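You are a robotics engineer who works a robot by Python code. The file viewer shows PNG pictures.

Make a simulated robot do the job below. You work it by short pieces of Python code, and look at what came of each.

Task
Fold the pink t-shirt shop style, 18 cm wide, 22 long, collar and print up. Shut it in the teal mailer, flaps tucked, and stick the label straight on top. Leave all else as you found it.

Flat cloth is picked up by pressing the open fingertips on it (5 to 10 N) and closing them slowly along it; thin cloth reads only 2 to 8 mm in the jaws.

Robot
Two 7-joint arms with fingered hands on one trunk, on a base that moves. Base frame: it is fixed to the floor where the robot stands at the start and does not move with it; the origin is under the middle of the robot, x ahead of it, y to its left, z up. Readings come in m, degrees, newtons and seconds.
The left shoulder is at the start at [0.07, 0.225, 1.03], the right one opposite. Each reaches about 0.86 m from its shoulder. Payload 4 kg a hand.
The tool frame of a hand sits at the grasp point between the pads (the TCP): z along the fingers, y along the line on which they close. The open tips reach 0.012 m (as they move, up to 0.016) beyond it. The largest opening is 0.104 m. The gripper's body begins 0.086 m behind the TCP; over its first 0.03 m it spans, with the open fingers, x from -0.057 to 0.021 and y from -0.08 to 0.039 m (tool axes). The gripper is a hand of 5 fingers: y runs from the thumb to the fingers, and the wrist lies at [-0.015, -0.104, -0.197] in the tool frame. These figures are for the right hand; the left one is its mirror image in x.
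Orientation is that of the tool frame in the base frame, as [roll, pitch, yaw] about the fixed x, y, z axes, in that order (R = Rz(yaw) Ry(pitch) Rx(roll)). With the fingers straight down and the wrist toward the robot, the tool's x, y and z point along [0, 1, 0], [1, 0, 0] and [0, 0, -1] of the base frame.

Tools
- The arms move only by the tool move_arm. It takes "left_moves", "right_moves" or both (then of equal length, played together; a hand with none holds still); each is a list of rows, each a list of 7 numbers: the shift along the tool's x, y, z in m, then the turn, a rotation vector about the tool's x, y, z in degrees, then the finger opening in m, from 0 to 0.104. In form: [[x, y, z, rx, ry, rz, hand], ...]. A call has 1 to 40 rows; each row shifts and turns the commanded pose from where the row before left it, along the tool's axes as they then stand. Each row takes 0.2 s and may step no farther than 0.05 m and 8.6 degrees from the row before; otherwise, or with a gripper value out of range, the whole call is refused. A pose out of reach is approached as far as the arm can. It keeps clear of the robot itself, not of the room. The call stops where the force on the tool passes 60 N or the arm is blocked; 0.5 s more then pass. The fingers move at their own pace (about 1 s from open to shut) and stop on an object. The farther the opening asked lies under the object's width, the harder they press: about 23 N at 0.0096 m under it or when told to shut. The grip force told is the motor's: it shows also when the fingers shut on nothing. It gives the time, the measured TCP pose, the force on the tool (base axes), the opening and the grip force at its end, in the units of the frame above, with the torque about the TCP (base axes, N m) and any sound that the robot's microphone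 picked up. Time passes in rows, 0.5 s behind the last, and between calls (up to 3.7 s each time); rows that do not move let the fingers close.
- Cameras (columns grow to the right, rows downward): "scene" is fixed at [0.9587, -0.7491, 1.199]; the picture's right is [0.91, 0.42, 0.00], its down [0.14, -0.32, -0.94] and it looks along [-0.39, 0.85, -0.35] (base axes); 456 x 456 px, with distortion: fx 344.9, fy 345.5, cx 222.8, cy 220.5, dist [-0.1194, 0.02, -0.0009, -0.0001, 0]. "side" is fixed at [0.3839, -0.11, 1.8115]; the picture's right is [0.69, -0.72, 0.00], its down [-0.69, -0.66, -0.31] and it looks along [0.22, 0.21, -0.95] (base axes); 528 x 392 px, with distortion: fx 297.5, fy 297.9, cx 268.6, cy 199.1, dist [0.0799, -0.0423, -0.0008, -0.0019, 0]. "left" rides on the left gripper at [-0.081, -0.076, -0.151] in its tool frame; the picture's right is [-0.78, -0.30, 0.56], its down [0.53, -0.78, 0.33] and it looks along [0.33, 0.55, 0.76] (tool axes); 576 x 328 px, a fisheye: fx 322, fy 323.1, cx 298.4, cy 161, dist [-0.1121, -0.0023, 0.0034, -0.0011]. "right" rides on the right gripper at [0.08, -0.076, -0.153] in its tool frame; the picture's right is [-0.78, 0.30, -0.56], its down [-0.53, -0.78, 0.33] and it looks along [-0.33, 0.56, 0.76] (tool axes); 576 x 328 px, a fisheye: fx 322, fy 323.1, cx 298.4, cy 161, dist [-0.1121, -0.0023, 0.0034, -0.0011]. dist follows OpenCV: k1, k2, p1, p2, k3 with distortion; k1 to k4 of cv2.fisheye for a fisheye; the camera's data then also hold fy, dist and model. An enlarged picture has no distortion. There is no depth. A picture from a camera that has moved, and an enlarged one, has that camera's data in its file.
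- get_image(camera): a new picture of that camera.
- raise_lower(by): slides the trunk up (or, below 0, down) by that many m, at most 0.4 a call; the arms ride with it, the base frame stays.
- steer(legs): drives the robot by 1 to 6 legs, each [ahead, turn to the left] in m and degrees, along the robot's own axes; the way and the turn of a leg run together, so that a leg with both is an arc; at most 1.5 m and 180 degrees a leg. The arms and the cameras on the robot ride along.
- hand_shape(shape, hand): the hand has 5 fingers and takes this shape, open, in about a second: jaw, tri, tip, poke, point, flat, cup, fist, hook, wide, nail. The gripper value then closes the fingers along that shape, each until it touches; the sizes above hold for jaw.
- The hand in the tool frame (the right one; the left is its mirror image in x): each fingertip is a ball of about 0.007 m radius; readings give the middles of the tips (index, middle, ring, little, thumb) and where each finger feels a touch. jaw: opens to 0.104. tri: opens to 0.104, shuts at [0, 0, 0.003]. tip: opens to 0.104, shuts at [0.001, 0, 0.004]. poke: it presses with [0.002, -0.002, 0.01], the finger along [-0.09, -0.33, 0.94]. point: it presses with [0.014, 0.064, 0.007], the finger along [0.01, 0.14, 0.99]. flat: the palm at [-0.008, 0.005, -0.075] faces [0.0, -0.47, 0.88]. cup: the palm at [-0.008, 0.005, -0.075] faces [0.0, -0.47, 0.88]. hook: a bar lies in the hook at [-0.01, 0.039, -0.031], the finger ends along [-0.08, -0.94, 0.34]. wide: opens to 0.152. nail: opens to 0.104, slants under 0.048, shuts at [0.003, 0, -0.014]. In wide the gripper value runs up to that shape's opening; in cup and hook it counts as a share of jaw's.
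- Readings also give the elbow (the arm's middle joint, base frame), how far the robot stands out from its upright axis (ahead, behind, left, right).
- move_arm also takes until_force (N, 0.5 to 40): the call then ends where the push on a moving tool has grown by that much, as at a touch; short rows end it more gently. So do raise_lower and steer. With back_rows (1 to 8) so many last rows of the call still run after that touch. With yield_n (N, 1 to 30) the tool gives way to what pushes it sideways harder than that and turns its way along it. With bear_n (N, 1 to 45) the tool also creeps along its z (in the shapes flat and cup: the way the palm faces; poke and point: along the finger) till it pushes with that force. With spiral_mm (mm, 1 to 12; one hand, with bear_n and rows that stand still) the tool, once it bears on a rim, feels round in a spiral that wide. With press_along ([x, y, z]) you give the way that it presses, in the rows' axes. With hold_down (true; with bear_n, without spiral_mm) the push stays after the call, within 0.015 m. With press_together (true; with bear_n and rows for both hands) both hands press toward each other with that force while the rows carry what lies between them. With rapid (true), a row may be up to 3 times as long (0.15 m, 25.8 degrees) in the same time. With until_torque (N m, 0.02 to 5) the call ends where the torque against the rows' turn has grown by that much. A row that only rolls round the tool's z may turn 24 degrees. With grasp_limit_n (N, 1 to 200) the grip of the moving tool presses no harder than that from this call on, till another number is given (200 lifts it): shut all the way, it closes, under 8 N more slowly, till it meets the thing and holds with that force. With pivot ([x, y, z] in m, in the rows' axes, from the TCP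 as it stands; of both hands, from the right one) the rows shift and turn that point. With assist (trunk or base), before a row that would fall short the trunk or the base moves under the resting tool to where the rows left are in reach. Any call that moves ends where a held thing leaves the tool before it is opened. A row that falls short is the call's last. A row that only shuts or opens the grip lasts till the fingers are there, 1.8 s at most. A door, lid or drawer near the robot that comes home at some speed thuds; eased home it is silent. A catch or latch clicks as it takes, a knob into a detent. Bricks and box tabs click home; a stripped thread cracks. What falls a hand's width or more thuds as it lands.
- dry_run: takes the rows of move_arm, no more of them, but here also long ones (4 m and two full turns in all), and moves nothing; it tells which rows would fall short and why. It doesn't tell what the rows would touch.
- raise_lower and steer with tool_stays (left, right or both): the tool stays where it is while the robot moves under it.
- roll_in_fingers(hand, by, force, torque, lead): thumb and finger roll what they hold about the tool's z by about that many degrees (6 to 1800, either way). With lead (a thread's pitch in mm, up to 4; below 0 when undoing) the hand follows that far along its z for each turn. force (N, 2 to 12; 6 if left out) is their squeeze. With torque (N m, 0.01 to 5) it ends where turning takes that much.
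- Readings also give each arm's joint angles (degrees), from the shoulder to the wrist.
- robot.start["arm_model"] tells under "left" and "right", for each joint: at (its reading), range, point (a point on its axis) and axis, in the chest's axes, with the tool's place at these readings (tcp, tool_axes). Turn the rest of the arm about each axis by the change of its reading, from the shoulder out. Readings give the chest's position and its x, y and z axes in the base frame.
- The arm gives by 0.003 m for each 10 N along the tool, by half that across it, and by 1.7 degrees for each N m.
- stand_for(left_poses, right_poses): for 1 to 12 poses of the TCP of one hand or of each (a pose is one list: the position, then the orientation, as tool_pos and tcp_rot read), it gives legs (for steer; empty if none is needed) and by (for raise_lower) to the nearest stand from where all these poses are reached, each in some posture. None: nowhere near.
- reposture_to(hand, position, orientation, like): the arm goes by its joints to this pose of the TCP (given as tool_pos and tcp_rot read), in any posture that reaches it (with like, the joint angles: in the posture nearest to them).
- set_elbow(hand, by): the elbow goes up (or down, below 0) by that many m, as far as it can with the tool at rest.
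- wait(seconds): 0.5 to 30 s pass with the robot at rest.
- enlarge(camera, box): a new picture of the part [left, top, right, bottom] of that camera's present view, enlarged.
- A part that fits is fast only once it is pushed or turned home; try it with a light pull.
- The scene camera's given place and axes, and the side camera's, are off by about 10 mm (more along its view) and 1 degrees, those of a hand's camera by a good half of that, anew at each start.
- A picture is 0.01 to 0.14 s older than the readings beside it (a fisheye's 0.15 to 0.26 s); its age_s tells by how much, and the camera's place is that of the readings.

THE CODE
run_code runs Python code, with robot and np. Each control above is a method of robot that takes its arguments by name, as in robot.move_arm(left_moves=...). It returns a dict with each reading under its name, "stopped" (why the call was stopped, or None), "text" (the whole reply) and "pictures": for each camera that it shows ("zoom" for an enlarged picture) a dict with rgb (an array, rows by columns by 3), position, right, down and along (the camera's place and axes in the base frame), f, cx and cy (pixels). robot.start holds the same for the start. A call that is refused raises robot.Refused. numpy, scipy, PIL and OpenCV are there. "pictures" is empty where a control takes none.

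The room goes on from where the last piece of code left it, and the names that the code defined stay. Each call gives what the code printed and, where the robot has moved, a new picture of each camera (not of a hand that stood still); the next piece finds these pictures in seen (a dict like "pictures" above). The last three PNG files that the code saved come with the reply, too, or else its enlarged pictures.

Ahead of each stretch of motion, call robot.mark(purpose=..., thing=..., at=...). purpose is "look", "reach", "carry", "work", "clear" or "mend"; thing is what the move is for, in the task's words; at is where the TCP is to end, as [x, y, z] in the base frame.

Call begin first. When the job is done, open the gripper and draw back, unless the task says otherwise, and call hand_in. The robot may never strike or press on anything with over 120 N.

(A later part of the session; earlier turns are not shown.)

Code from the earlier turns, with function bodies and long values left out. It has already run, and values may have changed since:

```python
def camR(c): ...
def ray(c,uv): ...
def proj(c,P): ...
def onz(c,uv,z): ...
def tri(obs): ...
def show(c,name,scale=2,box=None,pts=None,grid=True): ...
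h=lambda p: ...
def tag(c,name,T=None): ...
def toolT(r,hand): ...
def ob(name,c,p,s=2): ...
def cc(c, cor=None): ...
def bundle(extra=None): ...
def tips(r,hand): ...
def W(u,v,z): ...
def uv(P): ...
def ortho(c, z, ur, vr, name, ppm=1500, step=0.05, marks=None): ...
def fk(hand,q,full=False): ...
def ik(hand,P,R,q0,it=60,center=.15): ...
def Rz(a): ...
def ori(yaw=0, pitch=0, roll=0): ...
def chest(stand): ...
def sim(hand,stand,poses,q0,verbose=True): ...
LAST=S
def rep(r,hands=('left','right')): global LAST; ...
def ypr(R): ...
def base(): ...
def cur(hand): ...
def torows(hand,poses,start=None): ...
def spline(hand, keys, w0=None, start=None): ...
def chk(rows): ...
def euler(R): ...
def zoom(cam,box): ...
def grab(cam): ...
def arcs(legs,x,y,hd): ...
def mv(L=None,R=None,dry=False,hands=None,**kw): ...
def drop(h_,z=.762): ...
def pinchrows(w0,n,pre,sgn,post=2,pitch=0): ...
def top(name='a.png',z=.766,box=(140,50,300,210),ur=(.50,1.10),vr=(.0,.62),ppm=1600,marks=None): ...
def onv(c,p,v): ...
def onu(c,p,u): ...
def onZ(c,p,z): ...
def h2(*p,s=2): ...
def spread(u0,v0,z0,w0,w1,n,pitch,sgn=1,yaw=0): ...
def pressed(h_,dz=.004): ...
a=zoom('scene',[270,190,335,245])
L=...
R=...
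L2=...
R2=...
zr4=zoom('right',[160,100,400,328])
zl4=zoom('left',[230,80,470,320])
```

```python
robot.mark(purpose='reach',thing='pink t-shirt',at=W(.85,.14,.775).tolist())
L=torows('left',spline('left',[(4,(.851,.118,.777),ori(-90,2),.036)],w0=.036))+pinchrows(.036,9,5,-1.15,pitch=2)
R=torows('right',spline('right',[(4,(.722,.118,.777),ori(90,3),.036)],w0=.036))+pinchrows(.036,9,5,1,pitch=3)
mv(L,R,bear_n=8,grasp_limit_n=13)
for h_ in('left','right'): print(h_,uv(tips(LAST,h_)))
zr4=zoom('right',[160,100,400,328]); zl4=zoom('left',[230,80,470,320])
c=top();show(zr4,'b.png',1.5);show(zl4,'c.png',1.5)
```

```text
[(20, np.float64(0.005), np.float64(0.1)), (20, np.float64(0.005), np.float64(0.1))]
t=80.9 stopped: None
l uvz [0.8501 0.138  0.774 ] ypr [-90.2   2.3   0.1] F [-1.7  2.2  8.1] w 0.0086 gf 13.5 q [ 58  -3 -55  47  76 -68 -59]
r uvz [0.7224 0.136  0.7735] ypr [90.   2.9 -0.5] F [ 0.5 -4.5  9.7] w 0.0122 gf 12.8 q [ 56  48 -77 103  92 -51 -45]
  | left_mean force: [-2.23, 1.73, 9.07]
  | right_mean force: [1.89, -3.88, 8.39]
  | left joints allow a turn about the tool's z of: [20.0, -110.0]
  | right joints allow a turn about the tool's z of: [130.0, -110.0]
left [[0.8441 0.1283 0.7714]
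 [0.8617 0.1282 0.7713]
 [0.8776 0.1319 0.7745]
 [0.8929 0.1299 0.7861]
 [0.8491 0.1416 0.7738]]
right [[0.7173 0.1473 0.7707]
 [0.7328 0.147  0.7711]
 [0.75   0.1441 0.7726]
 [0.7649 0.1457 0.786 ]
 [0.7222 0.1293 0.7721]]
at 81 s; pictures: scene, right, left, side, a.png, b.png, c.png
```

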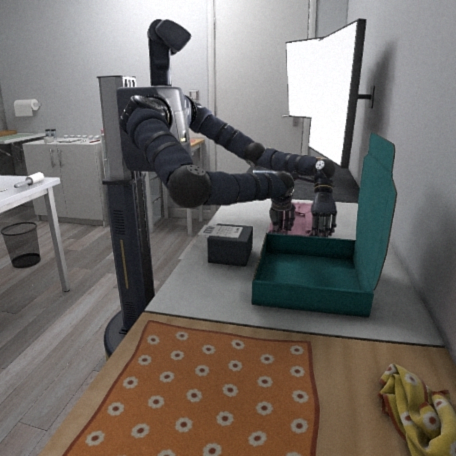

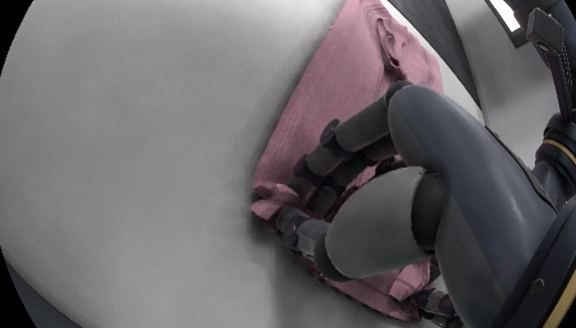

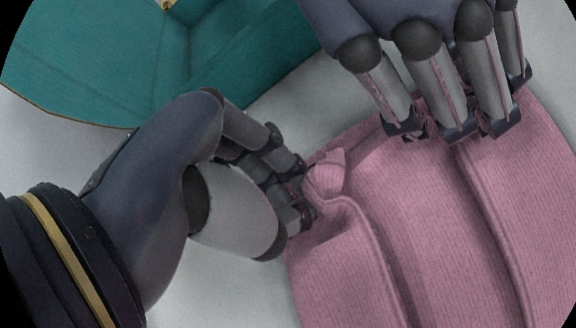

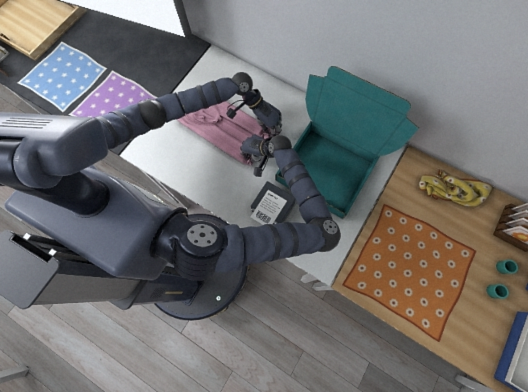

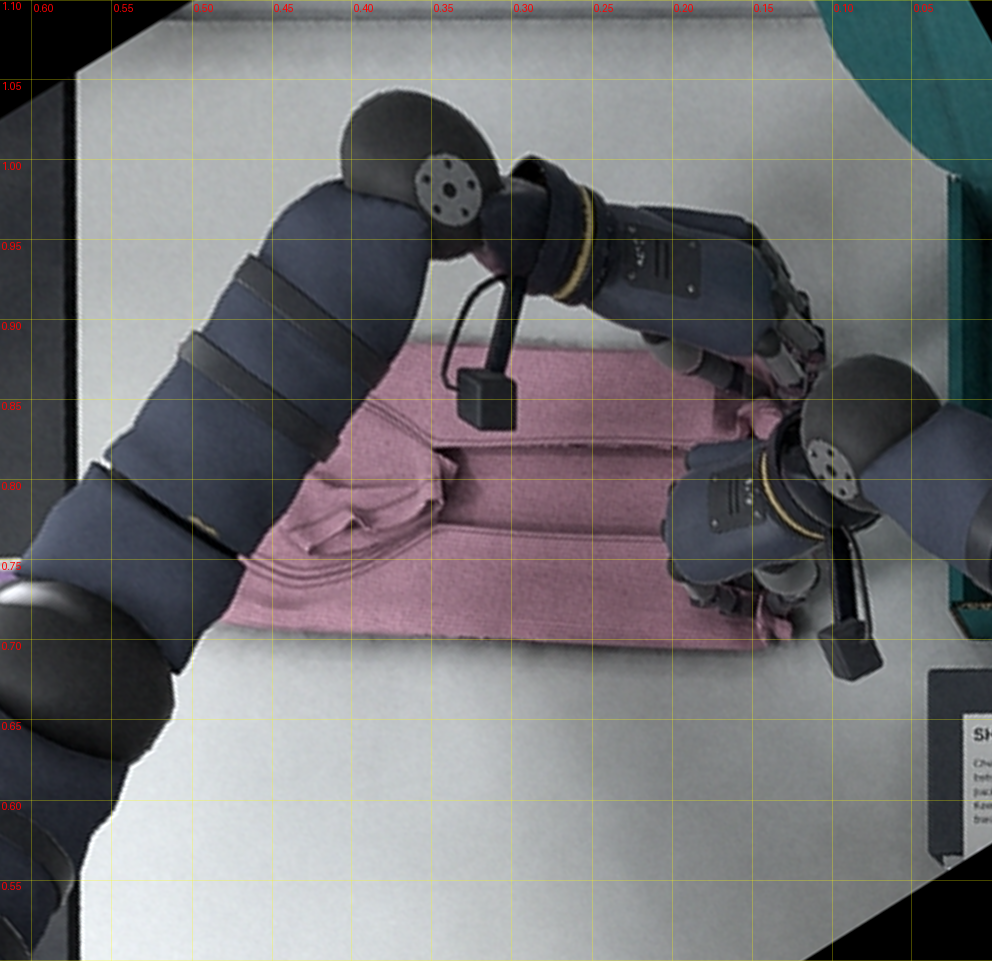

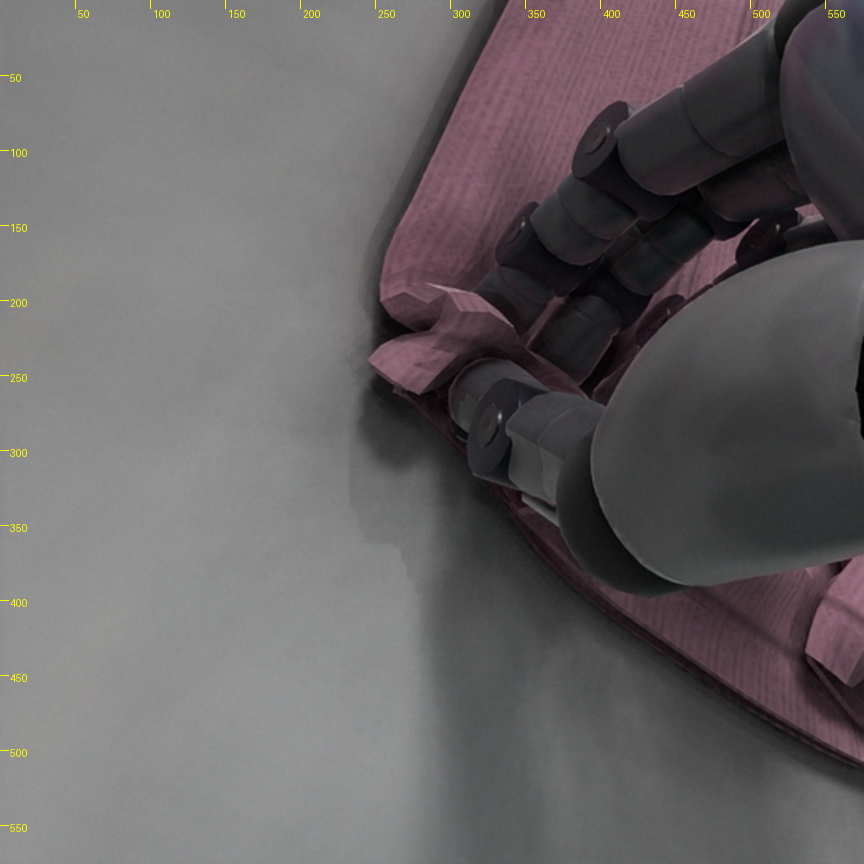

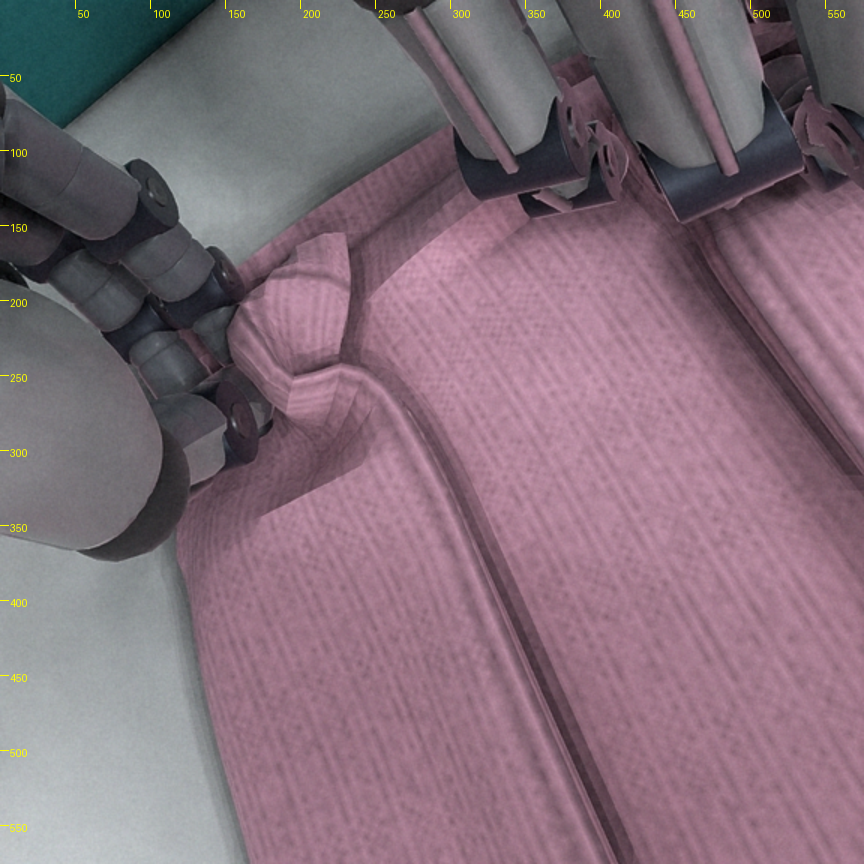

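```python
robot.mark(purpose='work',thing='pink t-shirt',at=W(.792,.31,.925).tolist())
sl,sr=pressed('left',.003),pressed('right',.003)
L=spline('left',[(3,(.8505,.146,.805),ori(-90,4),0),(7,(.852,.19,.868),ori(-90,8),0),(13,(.856,.305,.925),ori(-90,14),0)],w0=0,start=sl)
R=spline('right',[(3,(.7225,.144,.805),ori(90,0),0),(7,(.724,.188,.868),ori(90,-4),0),(13,(.728,.303,.925),ori(90,-10),0)],w0=0,start=sr)
L=torows('left',L,sl);R=torows('right',R,sr)
d=mv(L,R,dry=True)
if 'every row' in d['text']:
    mv(L,R)
    a=zoom('scene',[250,150,360,255]);show(a,'a.png',2)
    b=zoom('side',[150,60,290,190]);show(b,'b.png',2)
```

```text
[(13, np.float64(0.024), np.float64(1.1)), (13, np.float64(0.024), np.float64(1.0))]
every row is in reach
left fingertips at the last pose, as now bent (base frame): [[0.774, 0.46, 0.926], [0.79, 0.465, 0.925], [0.806, 0.472, 0.928], [0.82, 0.475, 0.94], [0.776, 0.475, 0.925]]
right fingertips at the last pose, as now bent (base frame): [[0.645, 0.455, 0.916], [0.66, 0.458, 0.916], [0.677, 0.459, 0.918], [0.691, 0.466, 0.931], [0.652, 0.439, 0.921]]
[(13, np.float64(0.024), np.float64(1.1)), (13, np.float64(0.024), np.float64(1.0))]
t=84.7 stopped: None
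l uvz [0.8565 0.3042 0.9262] ypr [-90.2  13.4  -0.1] F [-2.2  3.5  2.9] w 0.0048 gf 12.5 q [ 61  22 -43  69  94 -84 -58]
r uvz [0.7283 0.3044 0.9205] ypr [ 89.8 -10.    0.3] F [ 0.8 -0.5 -4.8] w 0.0058 gf 13.4 q [ 79  16 -78  94  86 -73 -11]
  | left joints allow a turn about the tool's z of: [60.0, -110.0]
  | right joints allow a turn about the tool's z of: [160.0, -100.0]
at 85 s; pictures: scene, right, left, side, a.png, b.png
```

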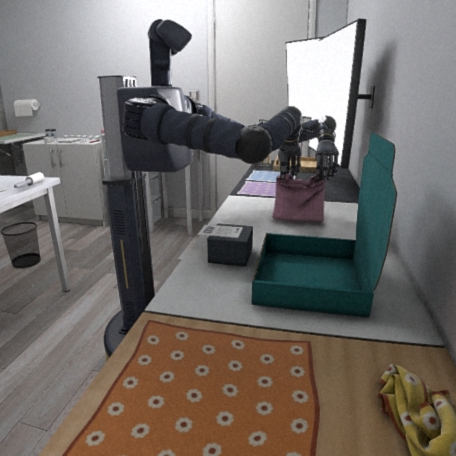

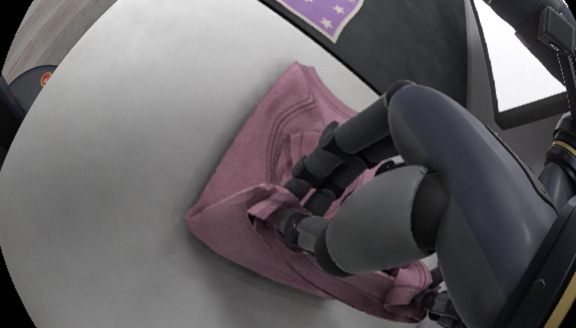

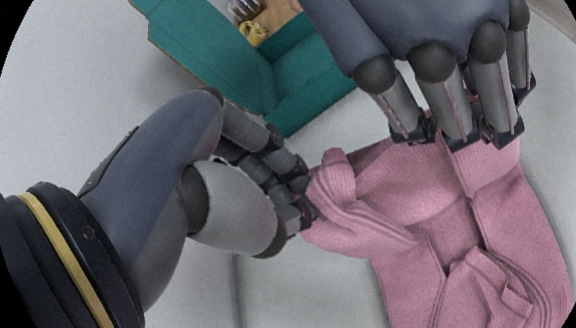

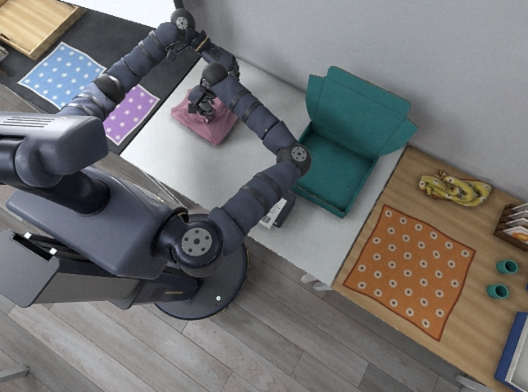

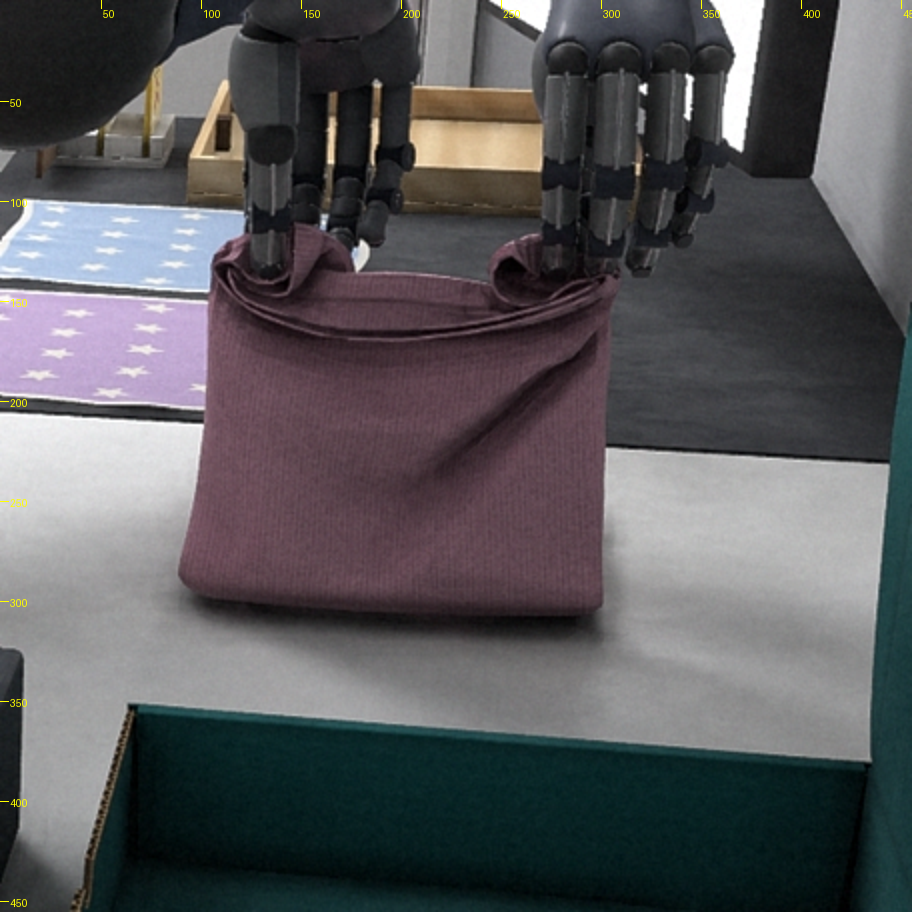

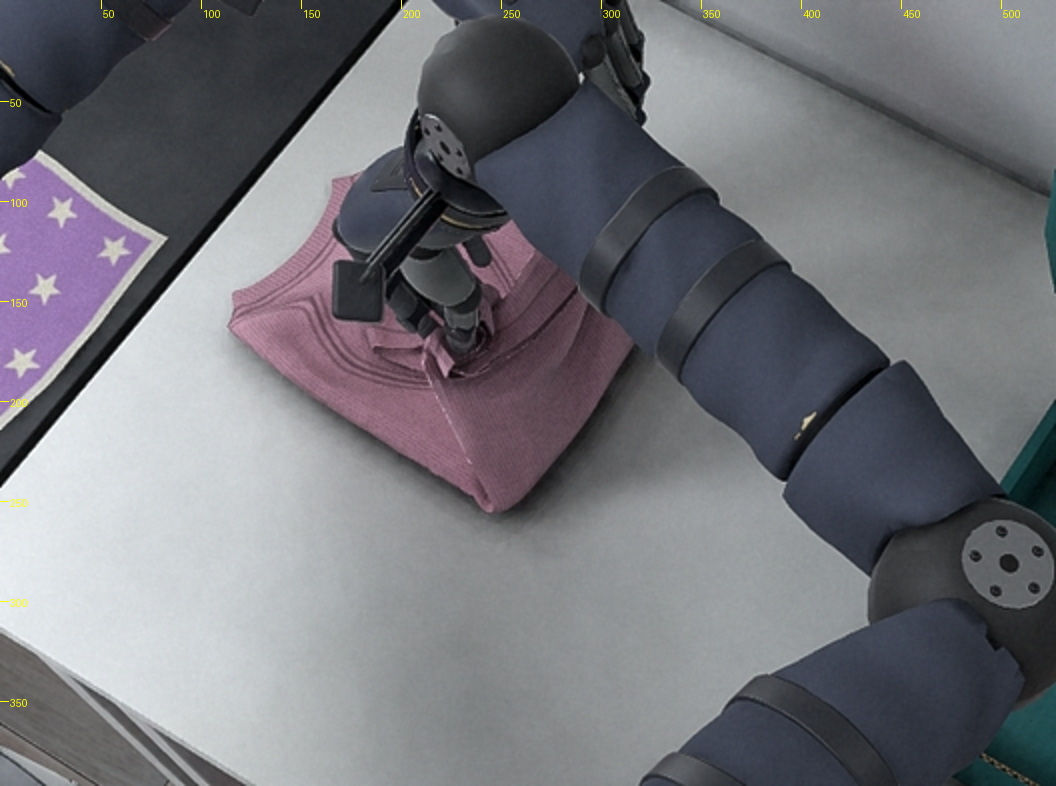

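```python
robot.mark(purpose='work',thing='pink t-shirt',at=W(.797,.457,.80).tolist())
L=spline('left',[(5,(.859,.385,.893),ori(-90,17),0),(9,(.861,.438,.838),ori(-90,19),0),(12,(.862,.456,.803),ori(-90,20),0)],w0=0)
R=spline('right',[(5,(.730,.385,.890),ori(90,-12),0),(9,(.731,.438,.836),ori(90,-14),0),(12,(.732,.456,.803),ori(90,-15),0)],w0=0)
d=mv(L,R,dry=True)
if 'every row' in d['text']:
    mv(L,R)
    c=top(z=.772)
    a=zoom('scene',[250,160,350,245]);show(a,'b.png',2)
    zr4=zoom('right',[140,80,400,328]);show(zr4,'c.png',1.5)
```

```text
[(12, np.float64(0.021), np.float64(0.8)), (12, np.float64(0.021), np.float64(0.5))]
every row is in reach
left fingertips at the last pose, as now bent (base frame): [[0.748, 0.609, 0.802], [0.764, 0.614, 0.802], [0.78, 0.623, 0.804], [0.793, 0.628, 0.816], [0.75, 0.624, 0.8]]
right fingertips at the last pose, as now bent (base frame): [[0.616, 0.603, 0.796], [0.633, 0.605, 0.797], [0.65, 0.605, 0.801], [0.663, 0.612, 0.813], [0.624, 0.588, 0.803]]
[(12, np.float64(0.021), np.float64(0.8)), (12, np.float64(0.021), np.float64(0.5))]
t=87.9 stopped: None
l uvz [0.8607 0.4556 0.802 ] ypr [-89.7  20.   -0.1] F [-3.1  3.7  5.3] w 0.0048 gf 13.1 q [ 53  28 -35  45 101 -90 -91]
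r uvz [0.7316 0.4563 0.8026] ypr [ 90.2 -15.3   0. ] F [ 0.2  0.5 -4.3] w 0.0061 gf 13.3 q [ 74 -15 -90  56  82 -64 -18]
  | left joints allow a turn about the tool's z of: [20.0, -110.0]
  | right joints allow a turn about the tool's z of: [60.0, -10.0]
at 88 s; pictures: scene, right, left, side, a.png, b.png, c.png
```

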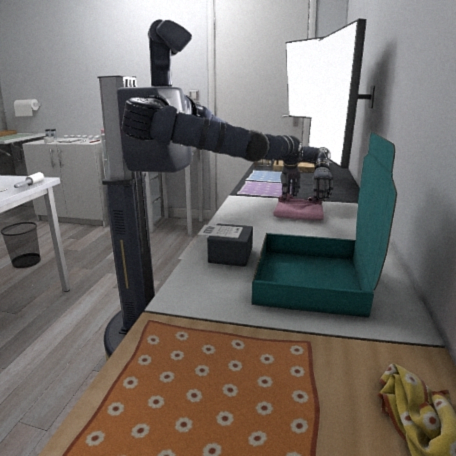

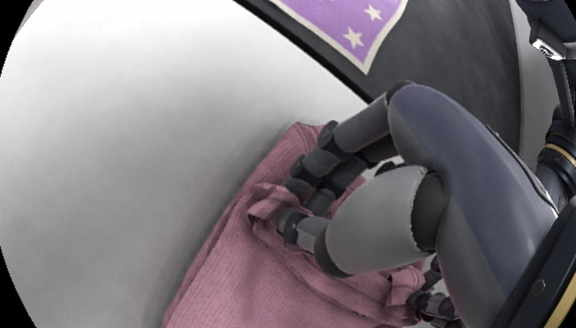

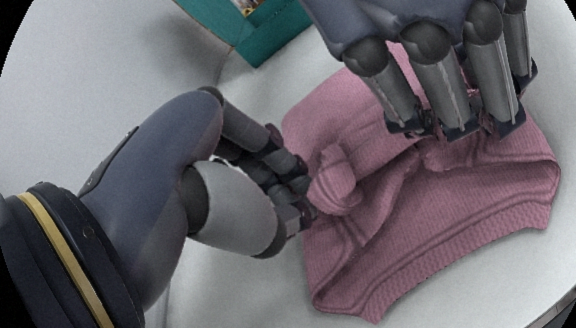

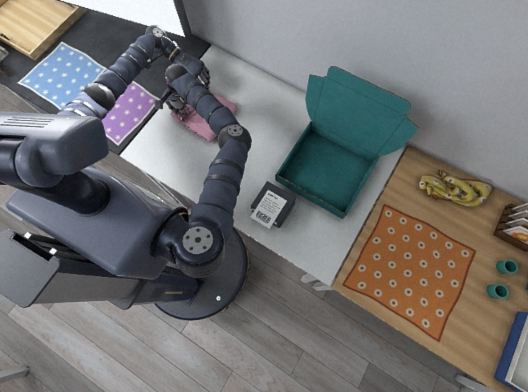

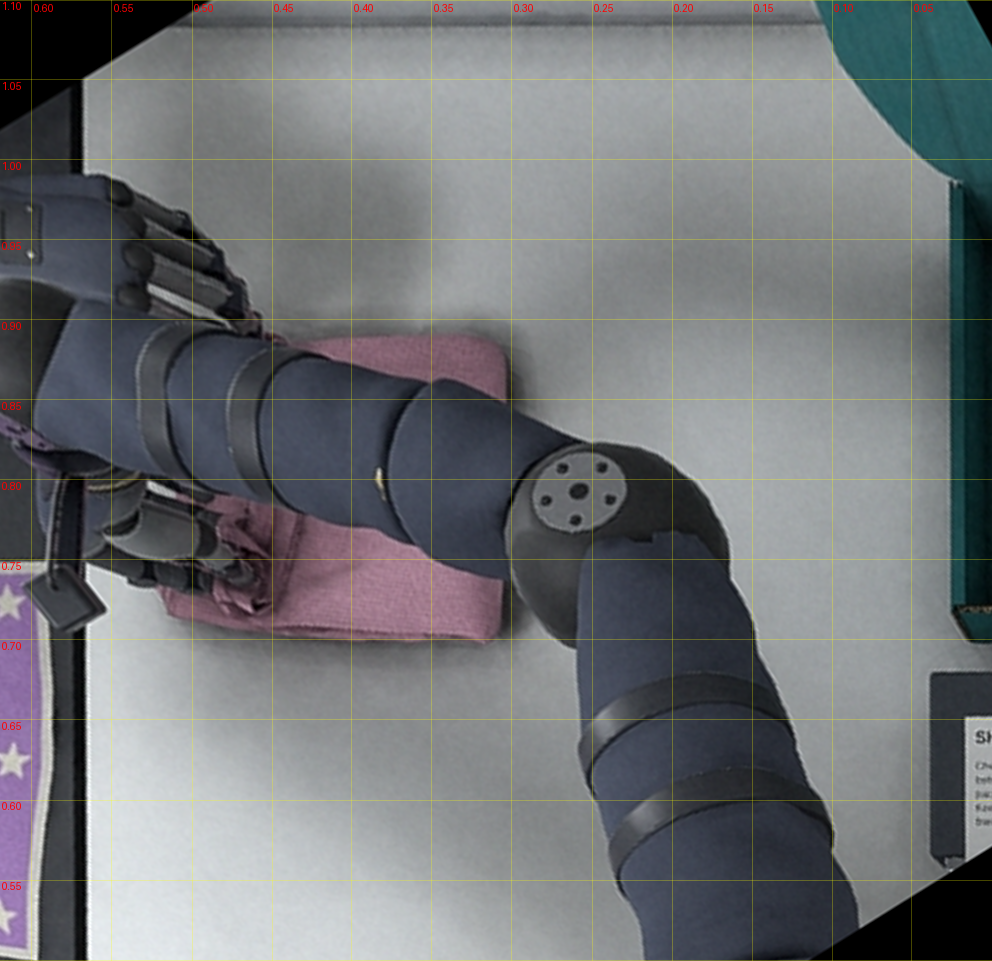

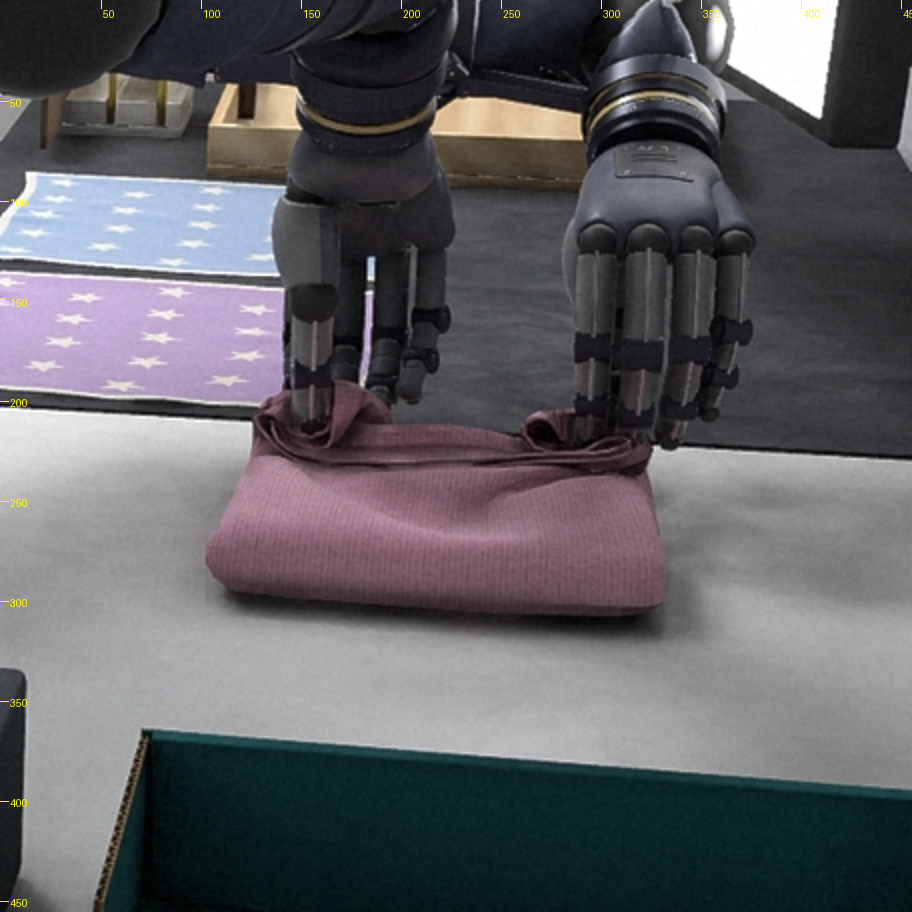

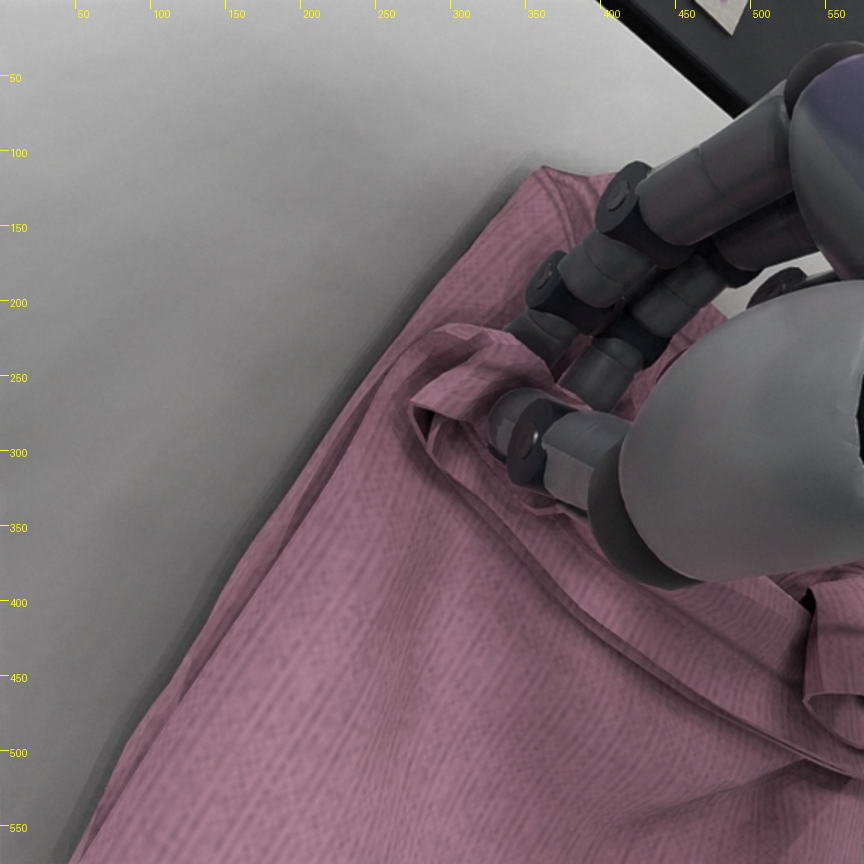

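```python
gl=zoom('left',[240,30,576,328]); gr=zoom('right',[90,80,400,328])
ortho(gl,.765,(.66,.94),(.26,.58),'a.png',ppm=3000,step=.02)
ortho(gr,.772,(.66,.94),(.26,.58),'b.png',ppm=3000,step=.02)
ortho(gl,.778,(.66,.94),(.26,.58),'c.png',ppm=3000,step=.02)
```

```text
at 88 s; pictures: a.png, b.png, c.png
```

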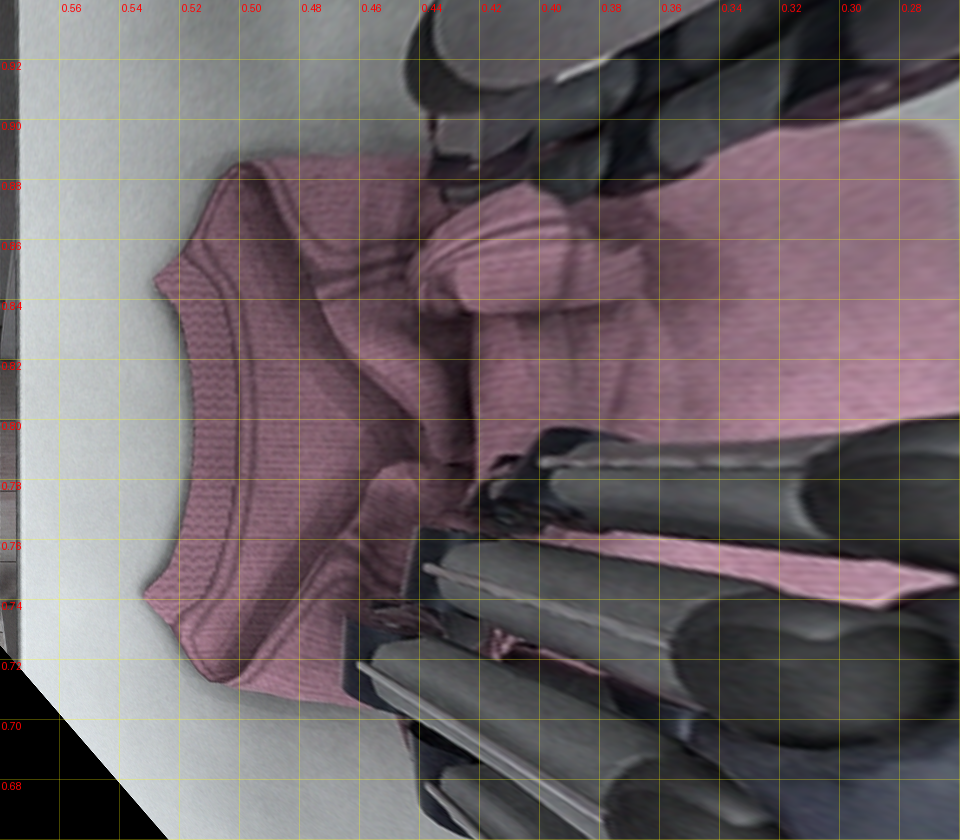

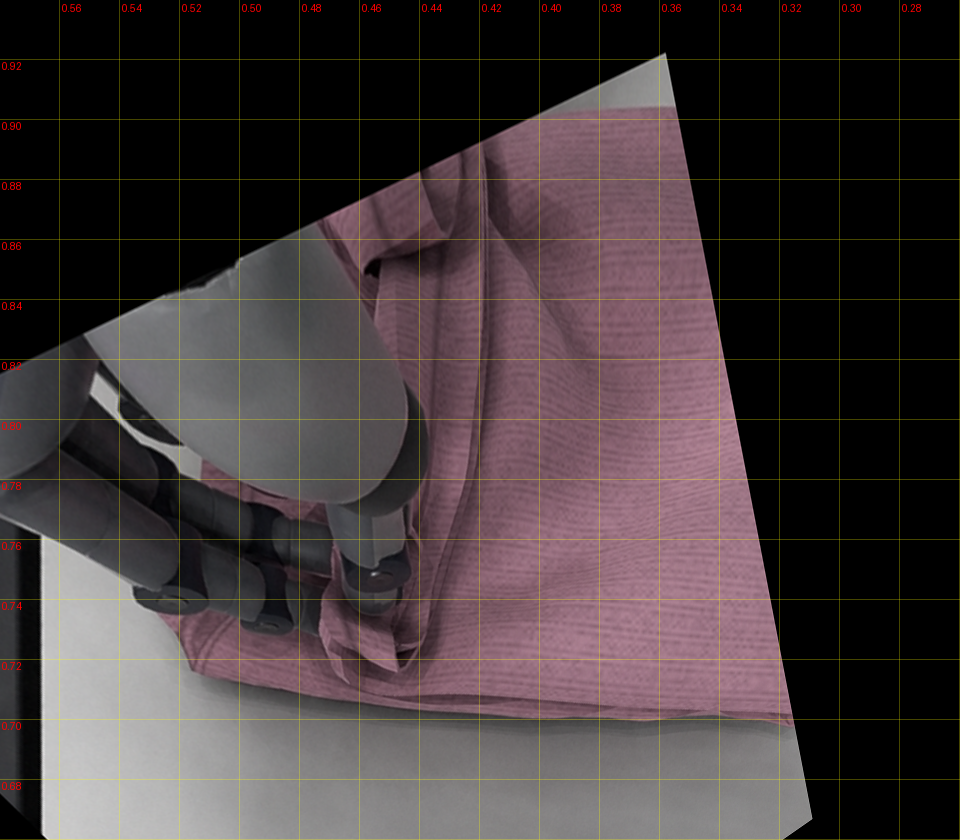

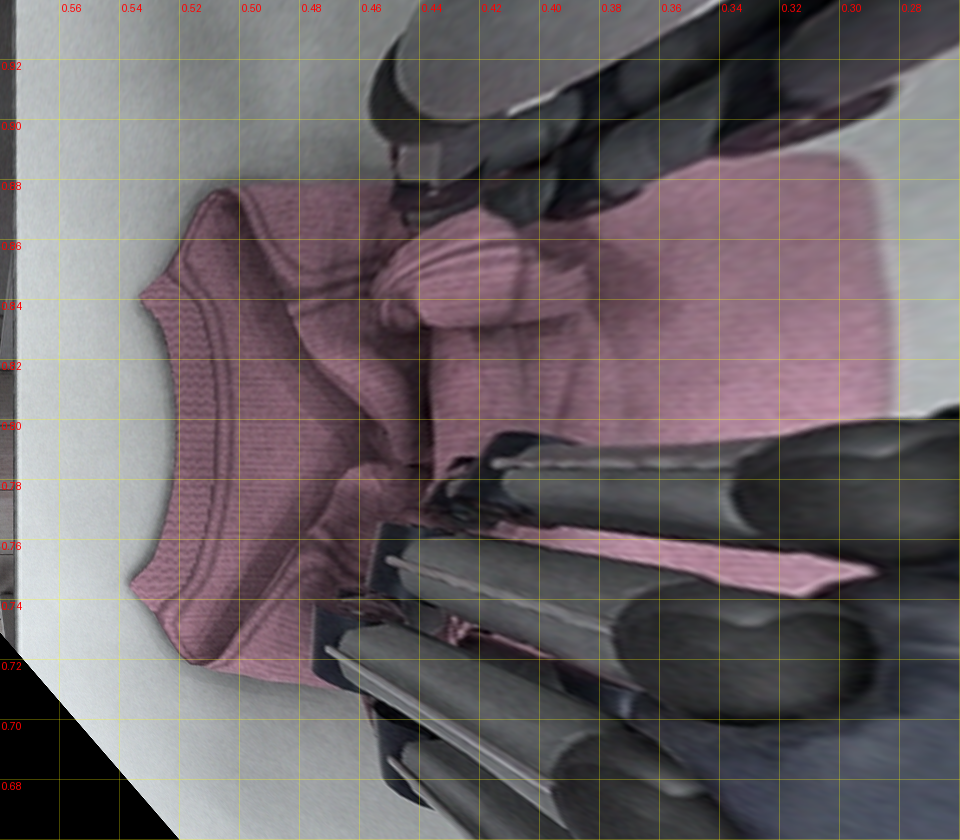

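```python
robot.mark(purpose='work',thing='pink t-shirt',at=W(.797,.472,.80).tolist())
L=spline('left',[(3,(.861,.472,.801),ori(-90,20),0),(6,(.861,.482,.800),ori(-90,11),.022),(10,(.861,.512,.797),ori(-90,0),.026),(14,(.860,.548,.795),ori(-90,-5),.026),(17,(.857,.535,.83),ori(-90,-3),.04)],w0=0)
R=spline('right',[(3,(.732,.472,.801),ori(90,-14),0),(6,(.732,.482,.800),ori(90,-6),.022),(10,(.733,.512,.797),ori(90,4),.026),(14,(.734,.548,.795),ori(90,10),.026),(17,(.736,.535,.83),ori(90,8),.04)],w0=0)
d=mv(L,R,dry=True)
if 'every row' in d['text']:
    mv(L,R)
    c=top(z=.778)
    gl=zoom('left',[240,30,576,328]); gr=zoom('right',[90,80,400,328]);show(gl,'b.png',1.7);show(gr,'c.png',1.7)
```

```text
[(17, np.float64(0.018), np.float64(3.7)), (17, np.float64(0.018), np.float64(3.1))]
every row is in reach
left fingertips at the last pose, as now bent (base frame): [[0.728, 0.687, 0.826], [0.744, 0.692, 0.827], [0.76, 0.699, 0.83], [0.774, 0.7, 0.842], [0.73, 0.701, 0.829]]
right fingertips at the last pose, as now bent (base frame): [[0.603, 0.682, 0.828], [0.621, 0.685, 0.829], [0.638, 0.682, 0.83], [0.652, 0.685, 0.843], [0.611, 0.666, 0.828]]
[(17, np.float64(0.018), np.float64(3.7)), (17, np.float64(0.018), np.float64(3.1))]
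t=91.8 stopped: None
l uvz [0.8576 0.5349 0.8306] ypr [-89.9  -2.7  -0.1] F [-1.5  3.7  3.1] w 0.0381 gf 0.1 q [ 60  36 -44  55  89 -92 -83]
r uvz [0.7361 0.5342 0.8303] ypr [90.1  8.1  0.2] F [ 0.6 -0.7 -4.4] w 0.0403 gf 0.0 q [ 70 -15 -84  54  87 -46 -27]
  | left joints allow a turn about the tool's z of: [40.0, -110.0]
  | right joints allow a turn about the tool's z of: [60.0, -10.0]
at 92 s; pictures: scene, right, left, side, a.png, b.png, c.png
```

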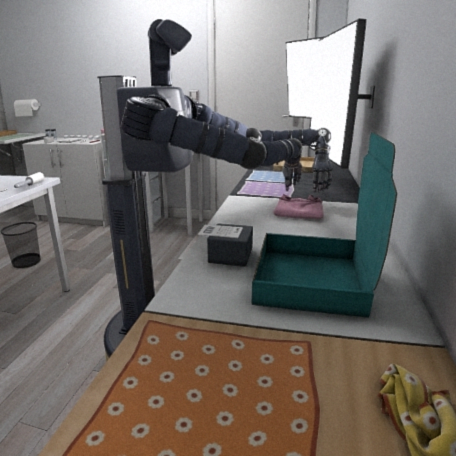

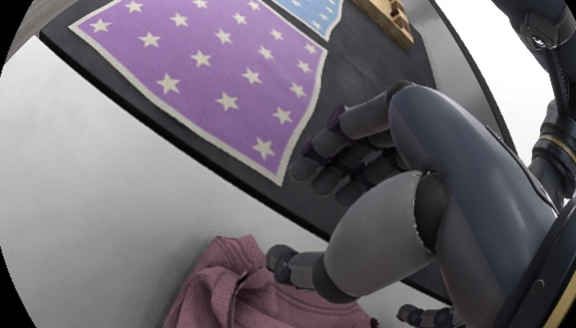

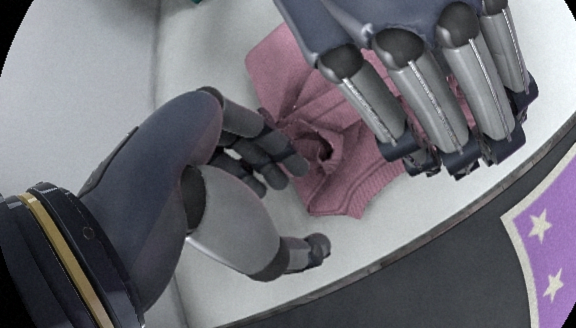

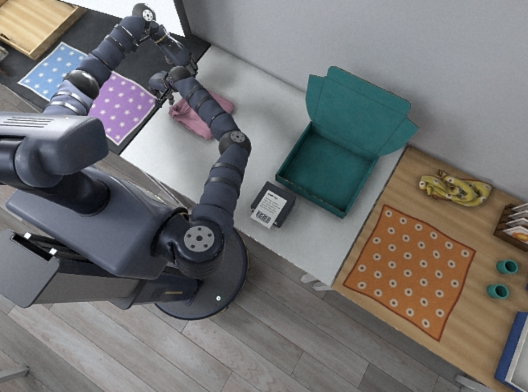

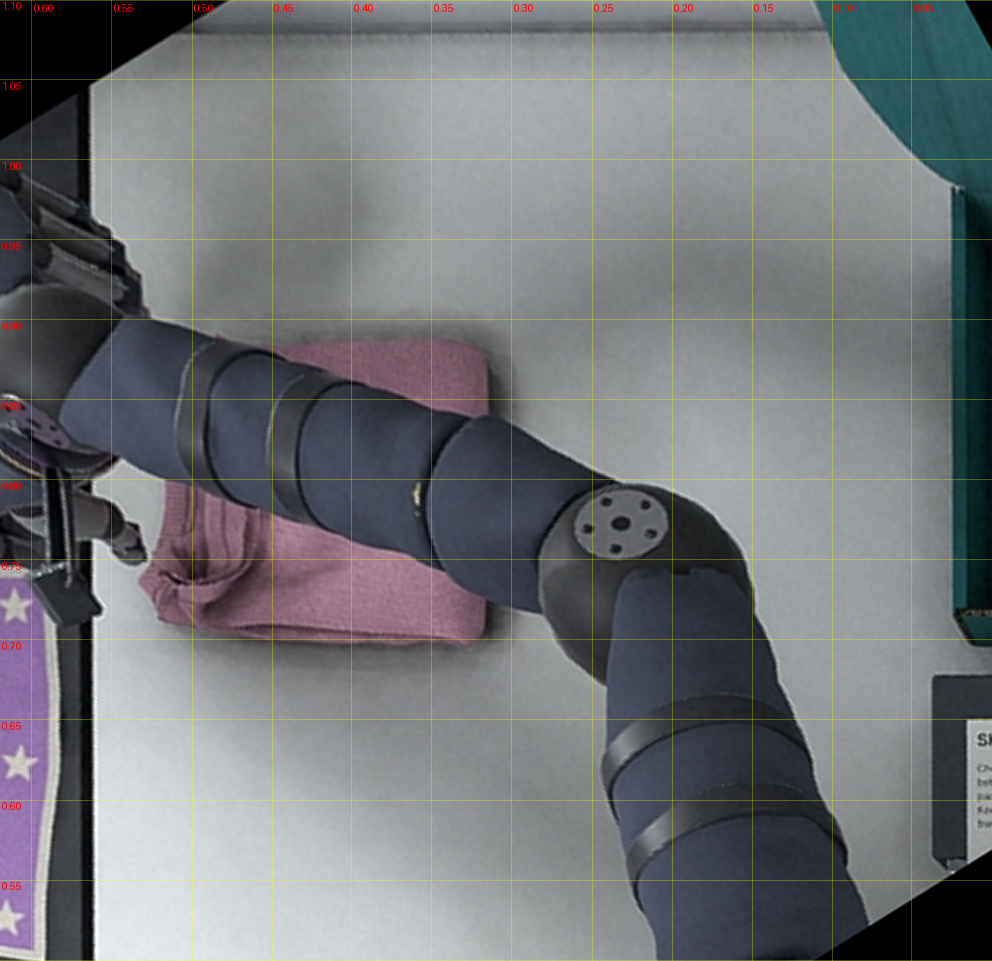

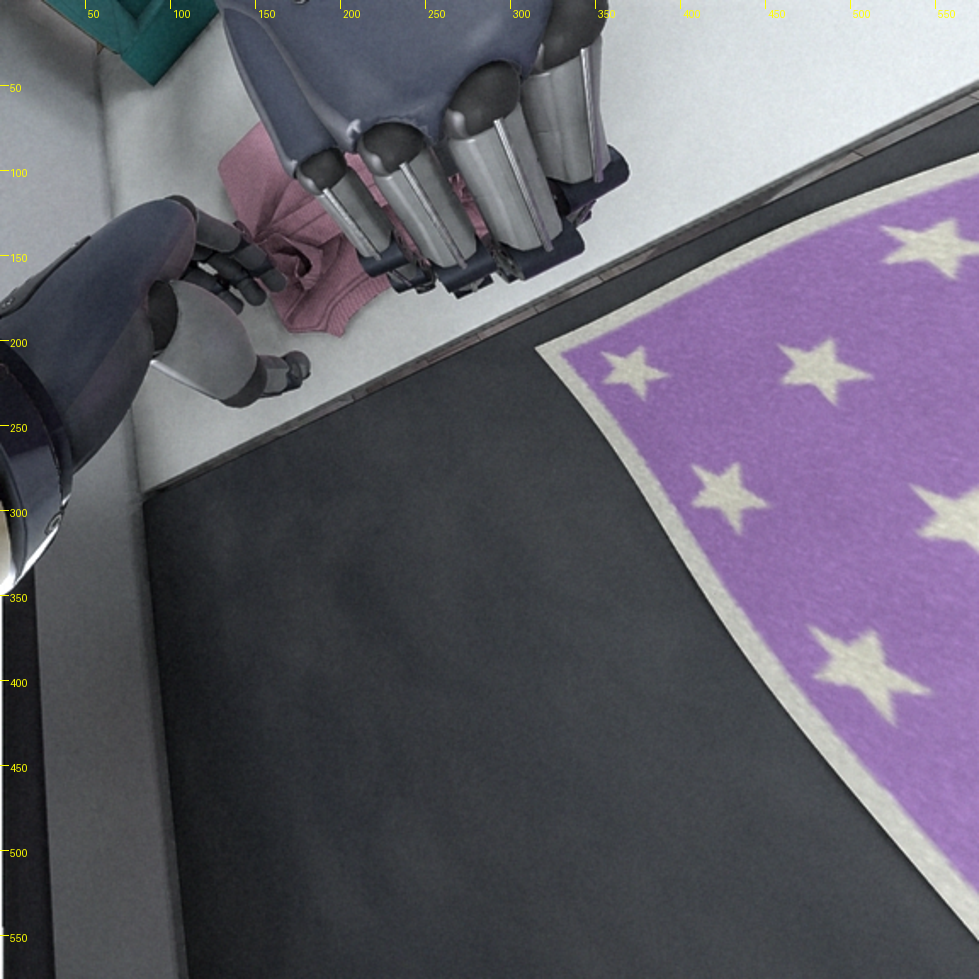

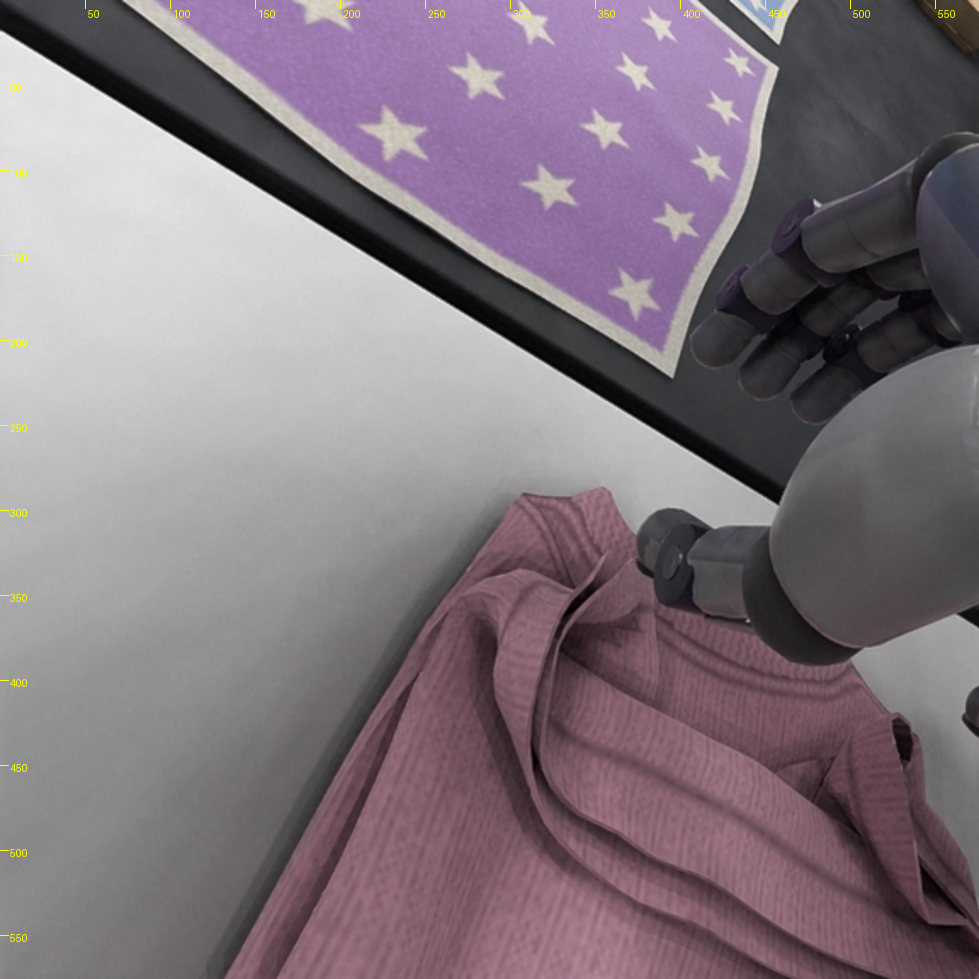

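```python
a=zoom('scene',[268,178,332,228]);show(a,'a.png',2)
gr2=zoom('right',[150,215,400,328]);show(gr2,'b.png',1.8)
gl2=zoom('left',[240,30,420,230]);show(gl2,'c.png',1.8)
```

```text
at 92 s; pictures: a.png, b.png, c.png
```

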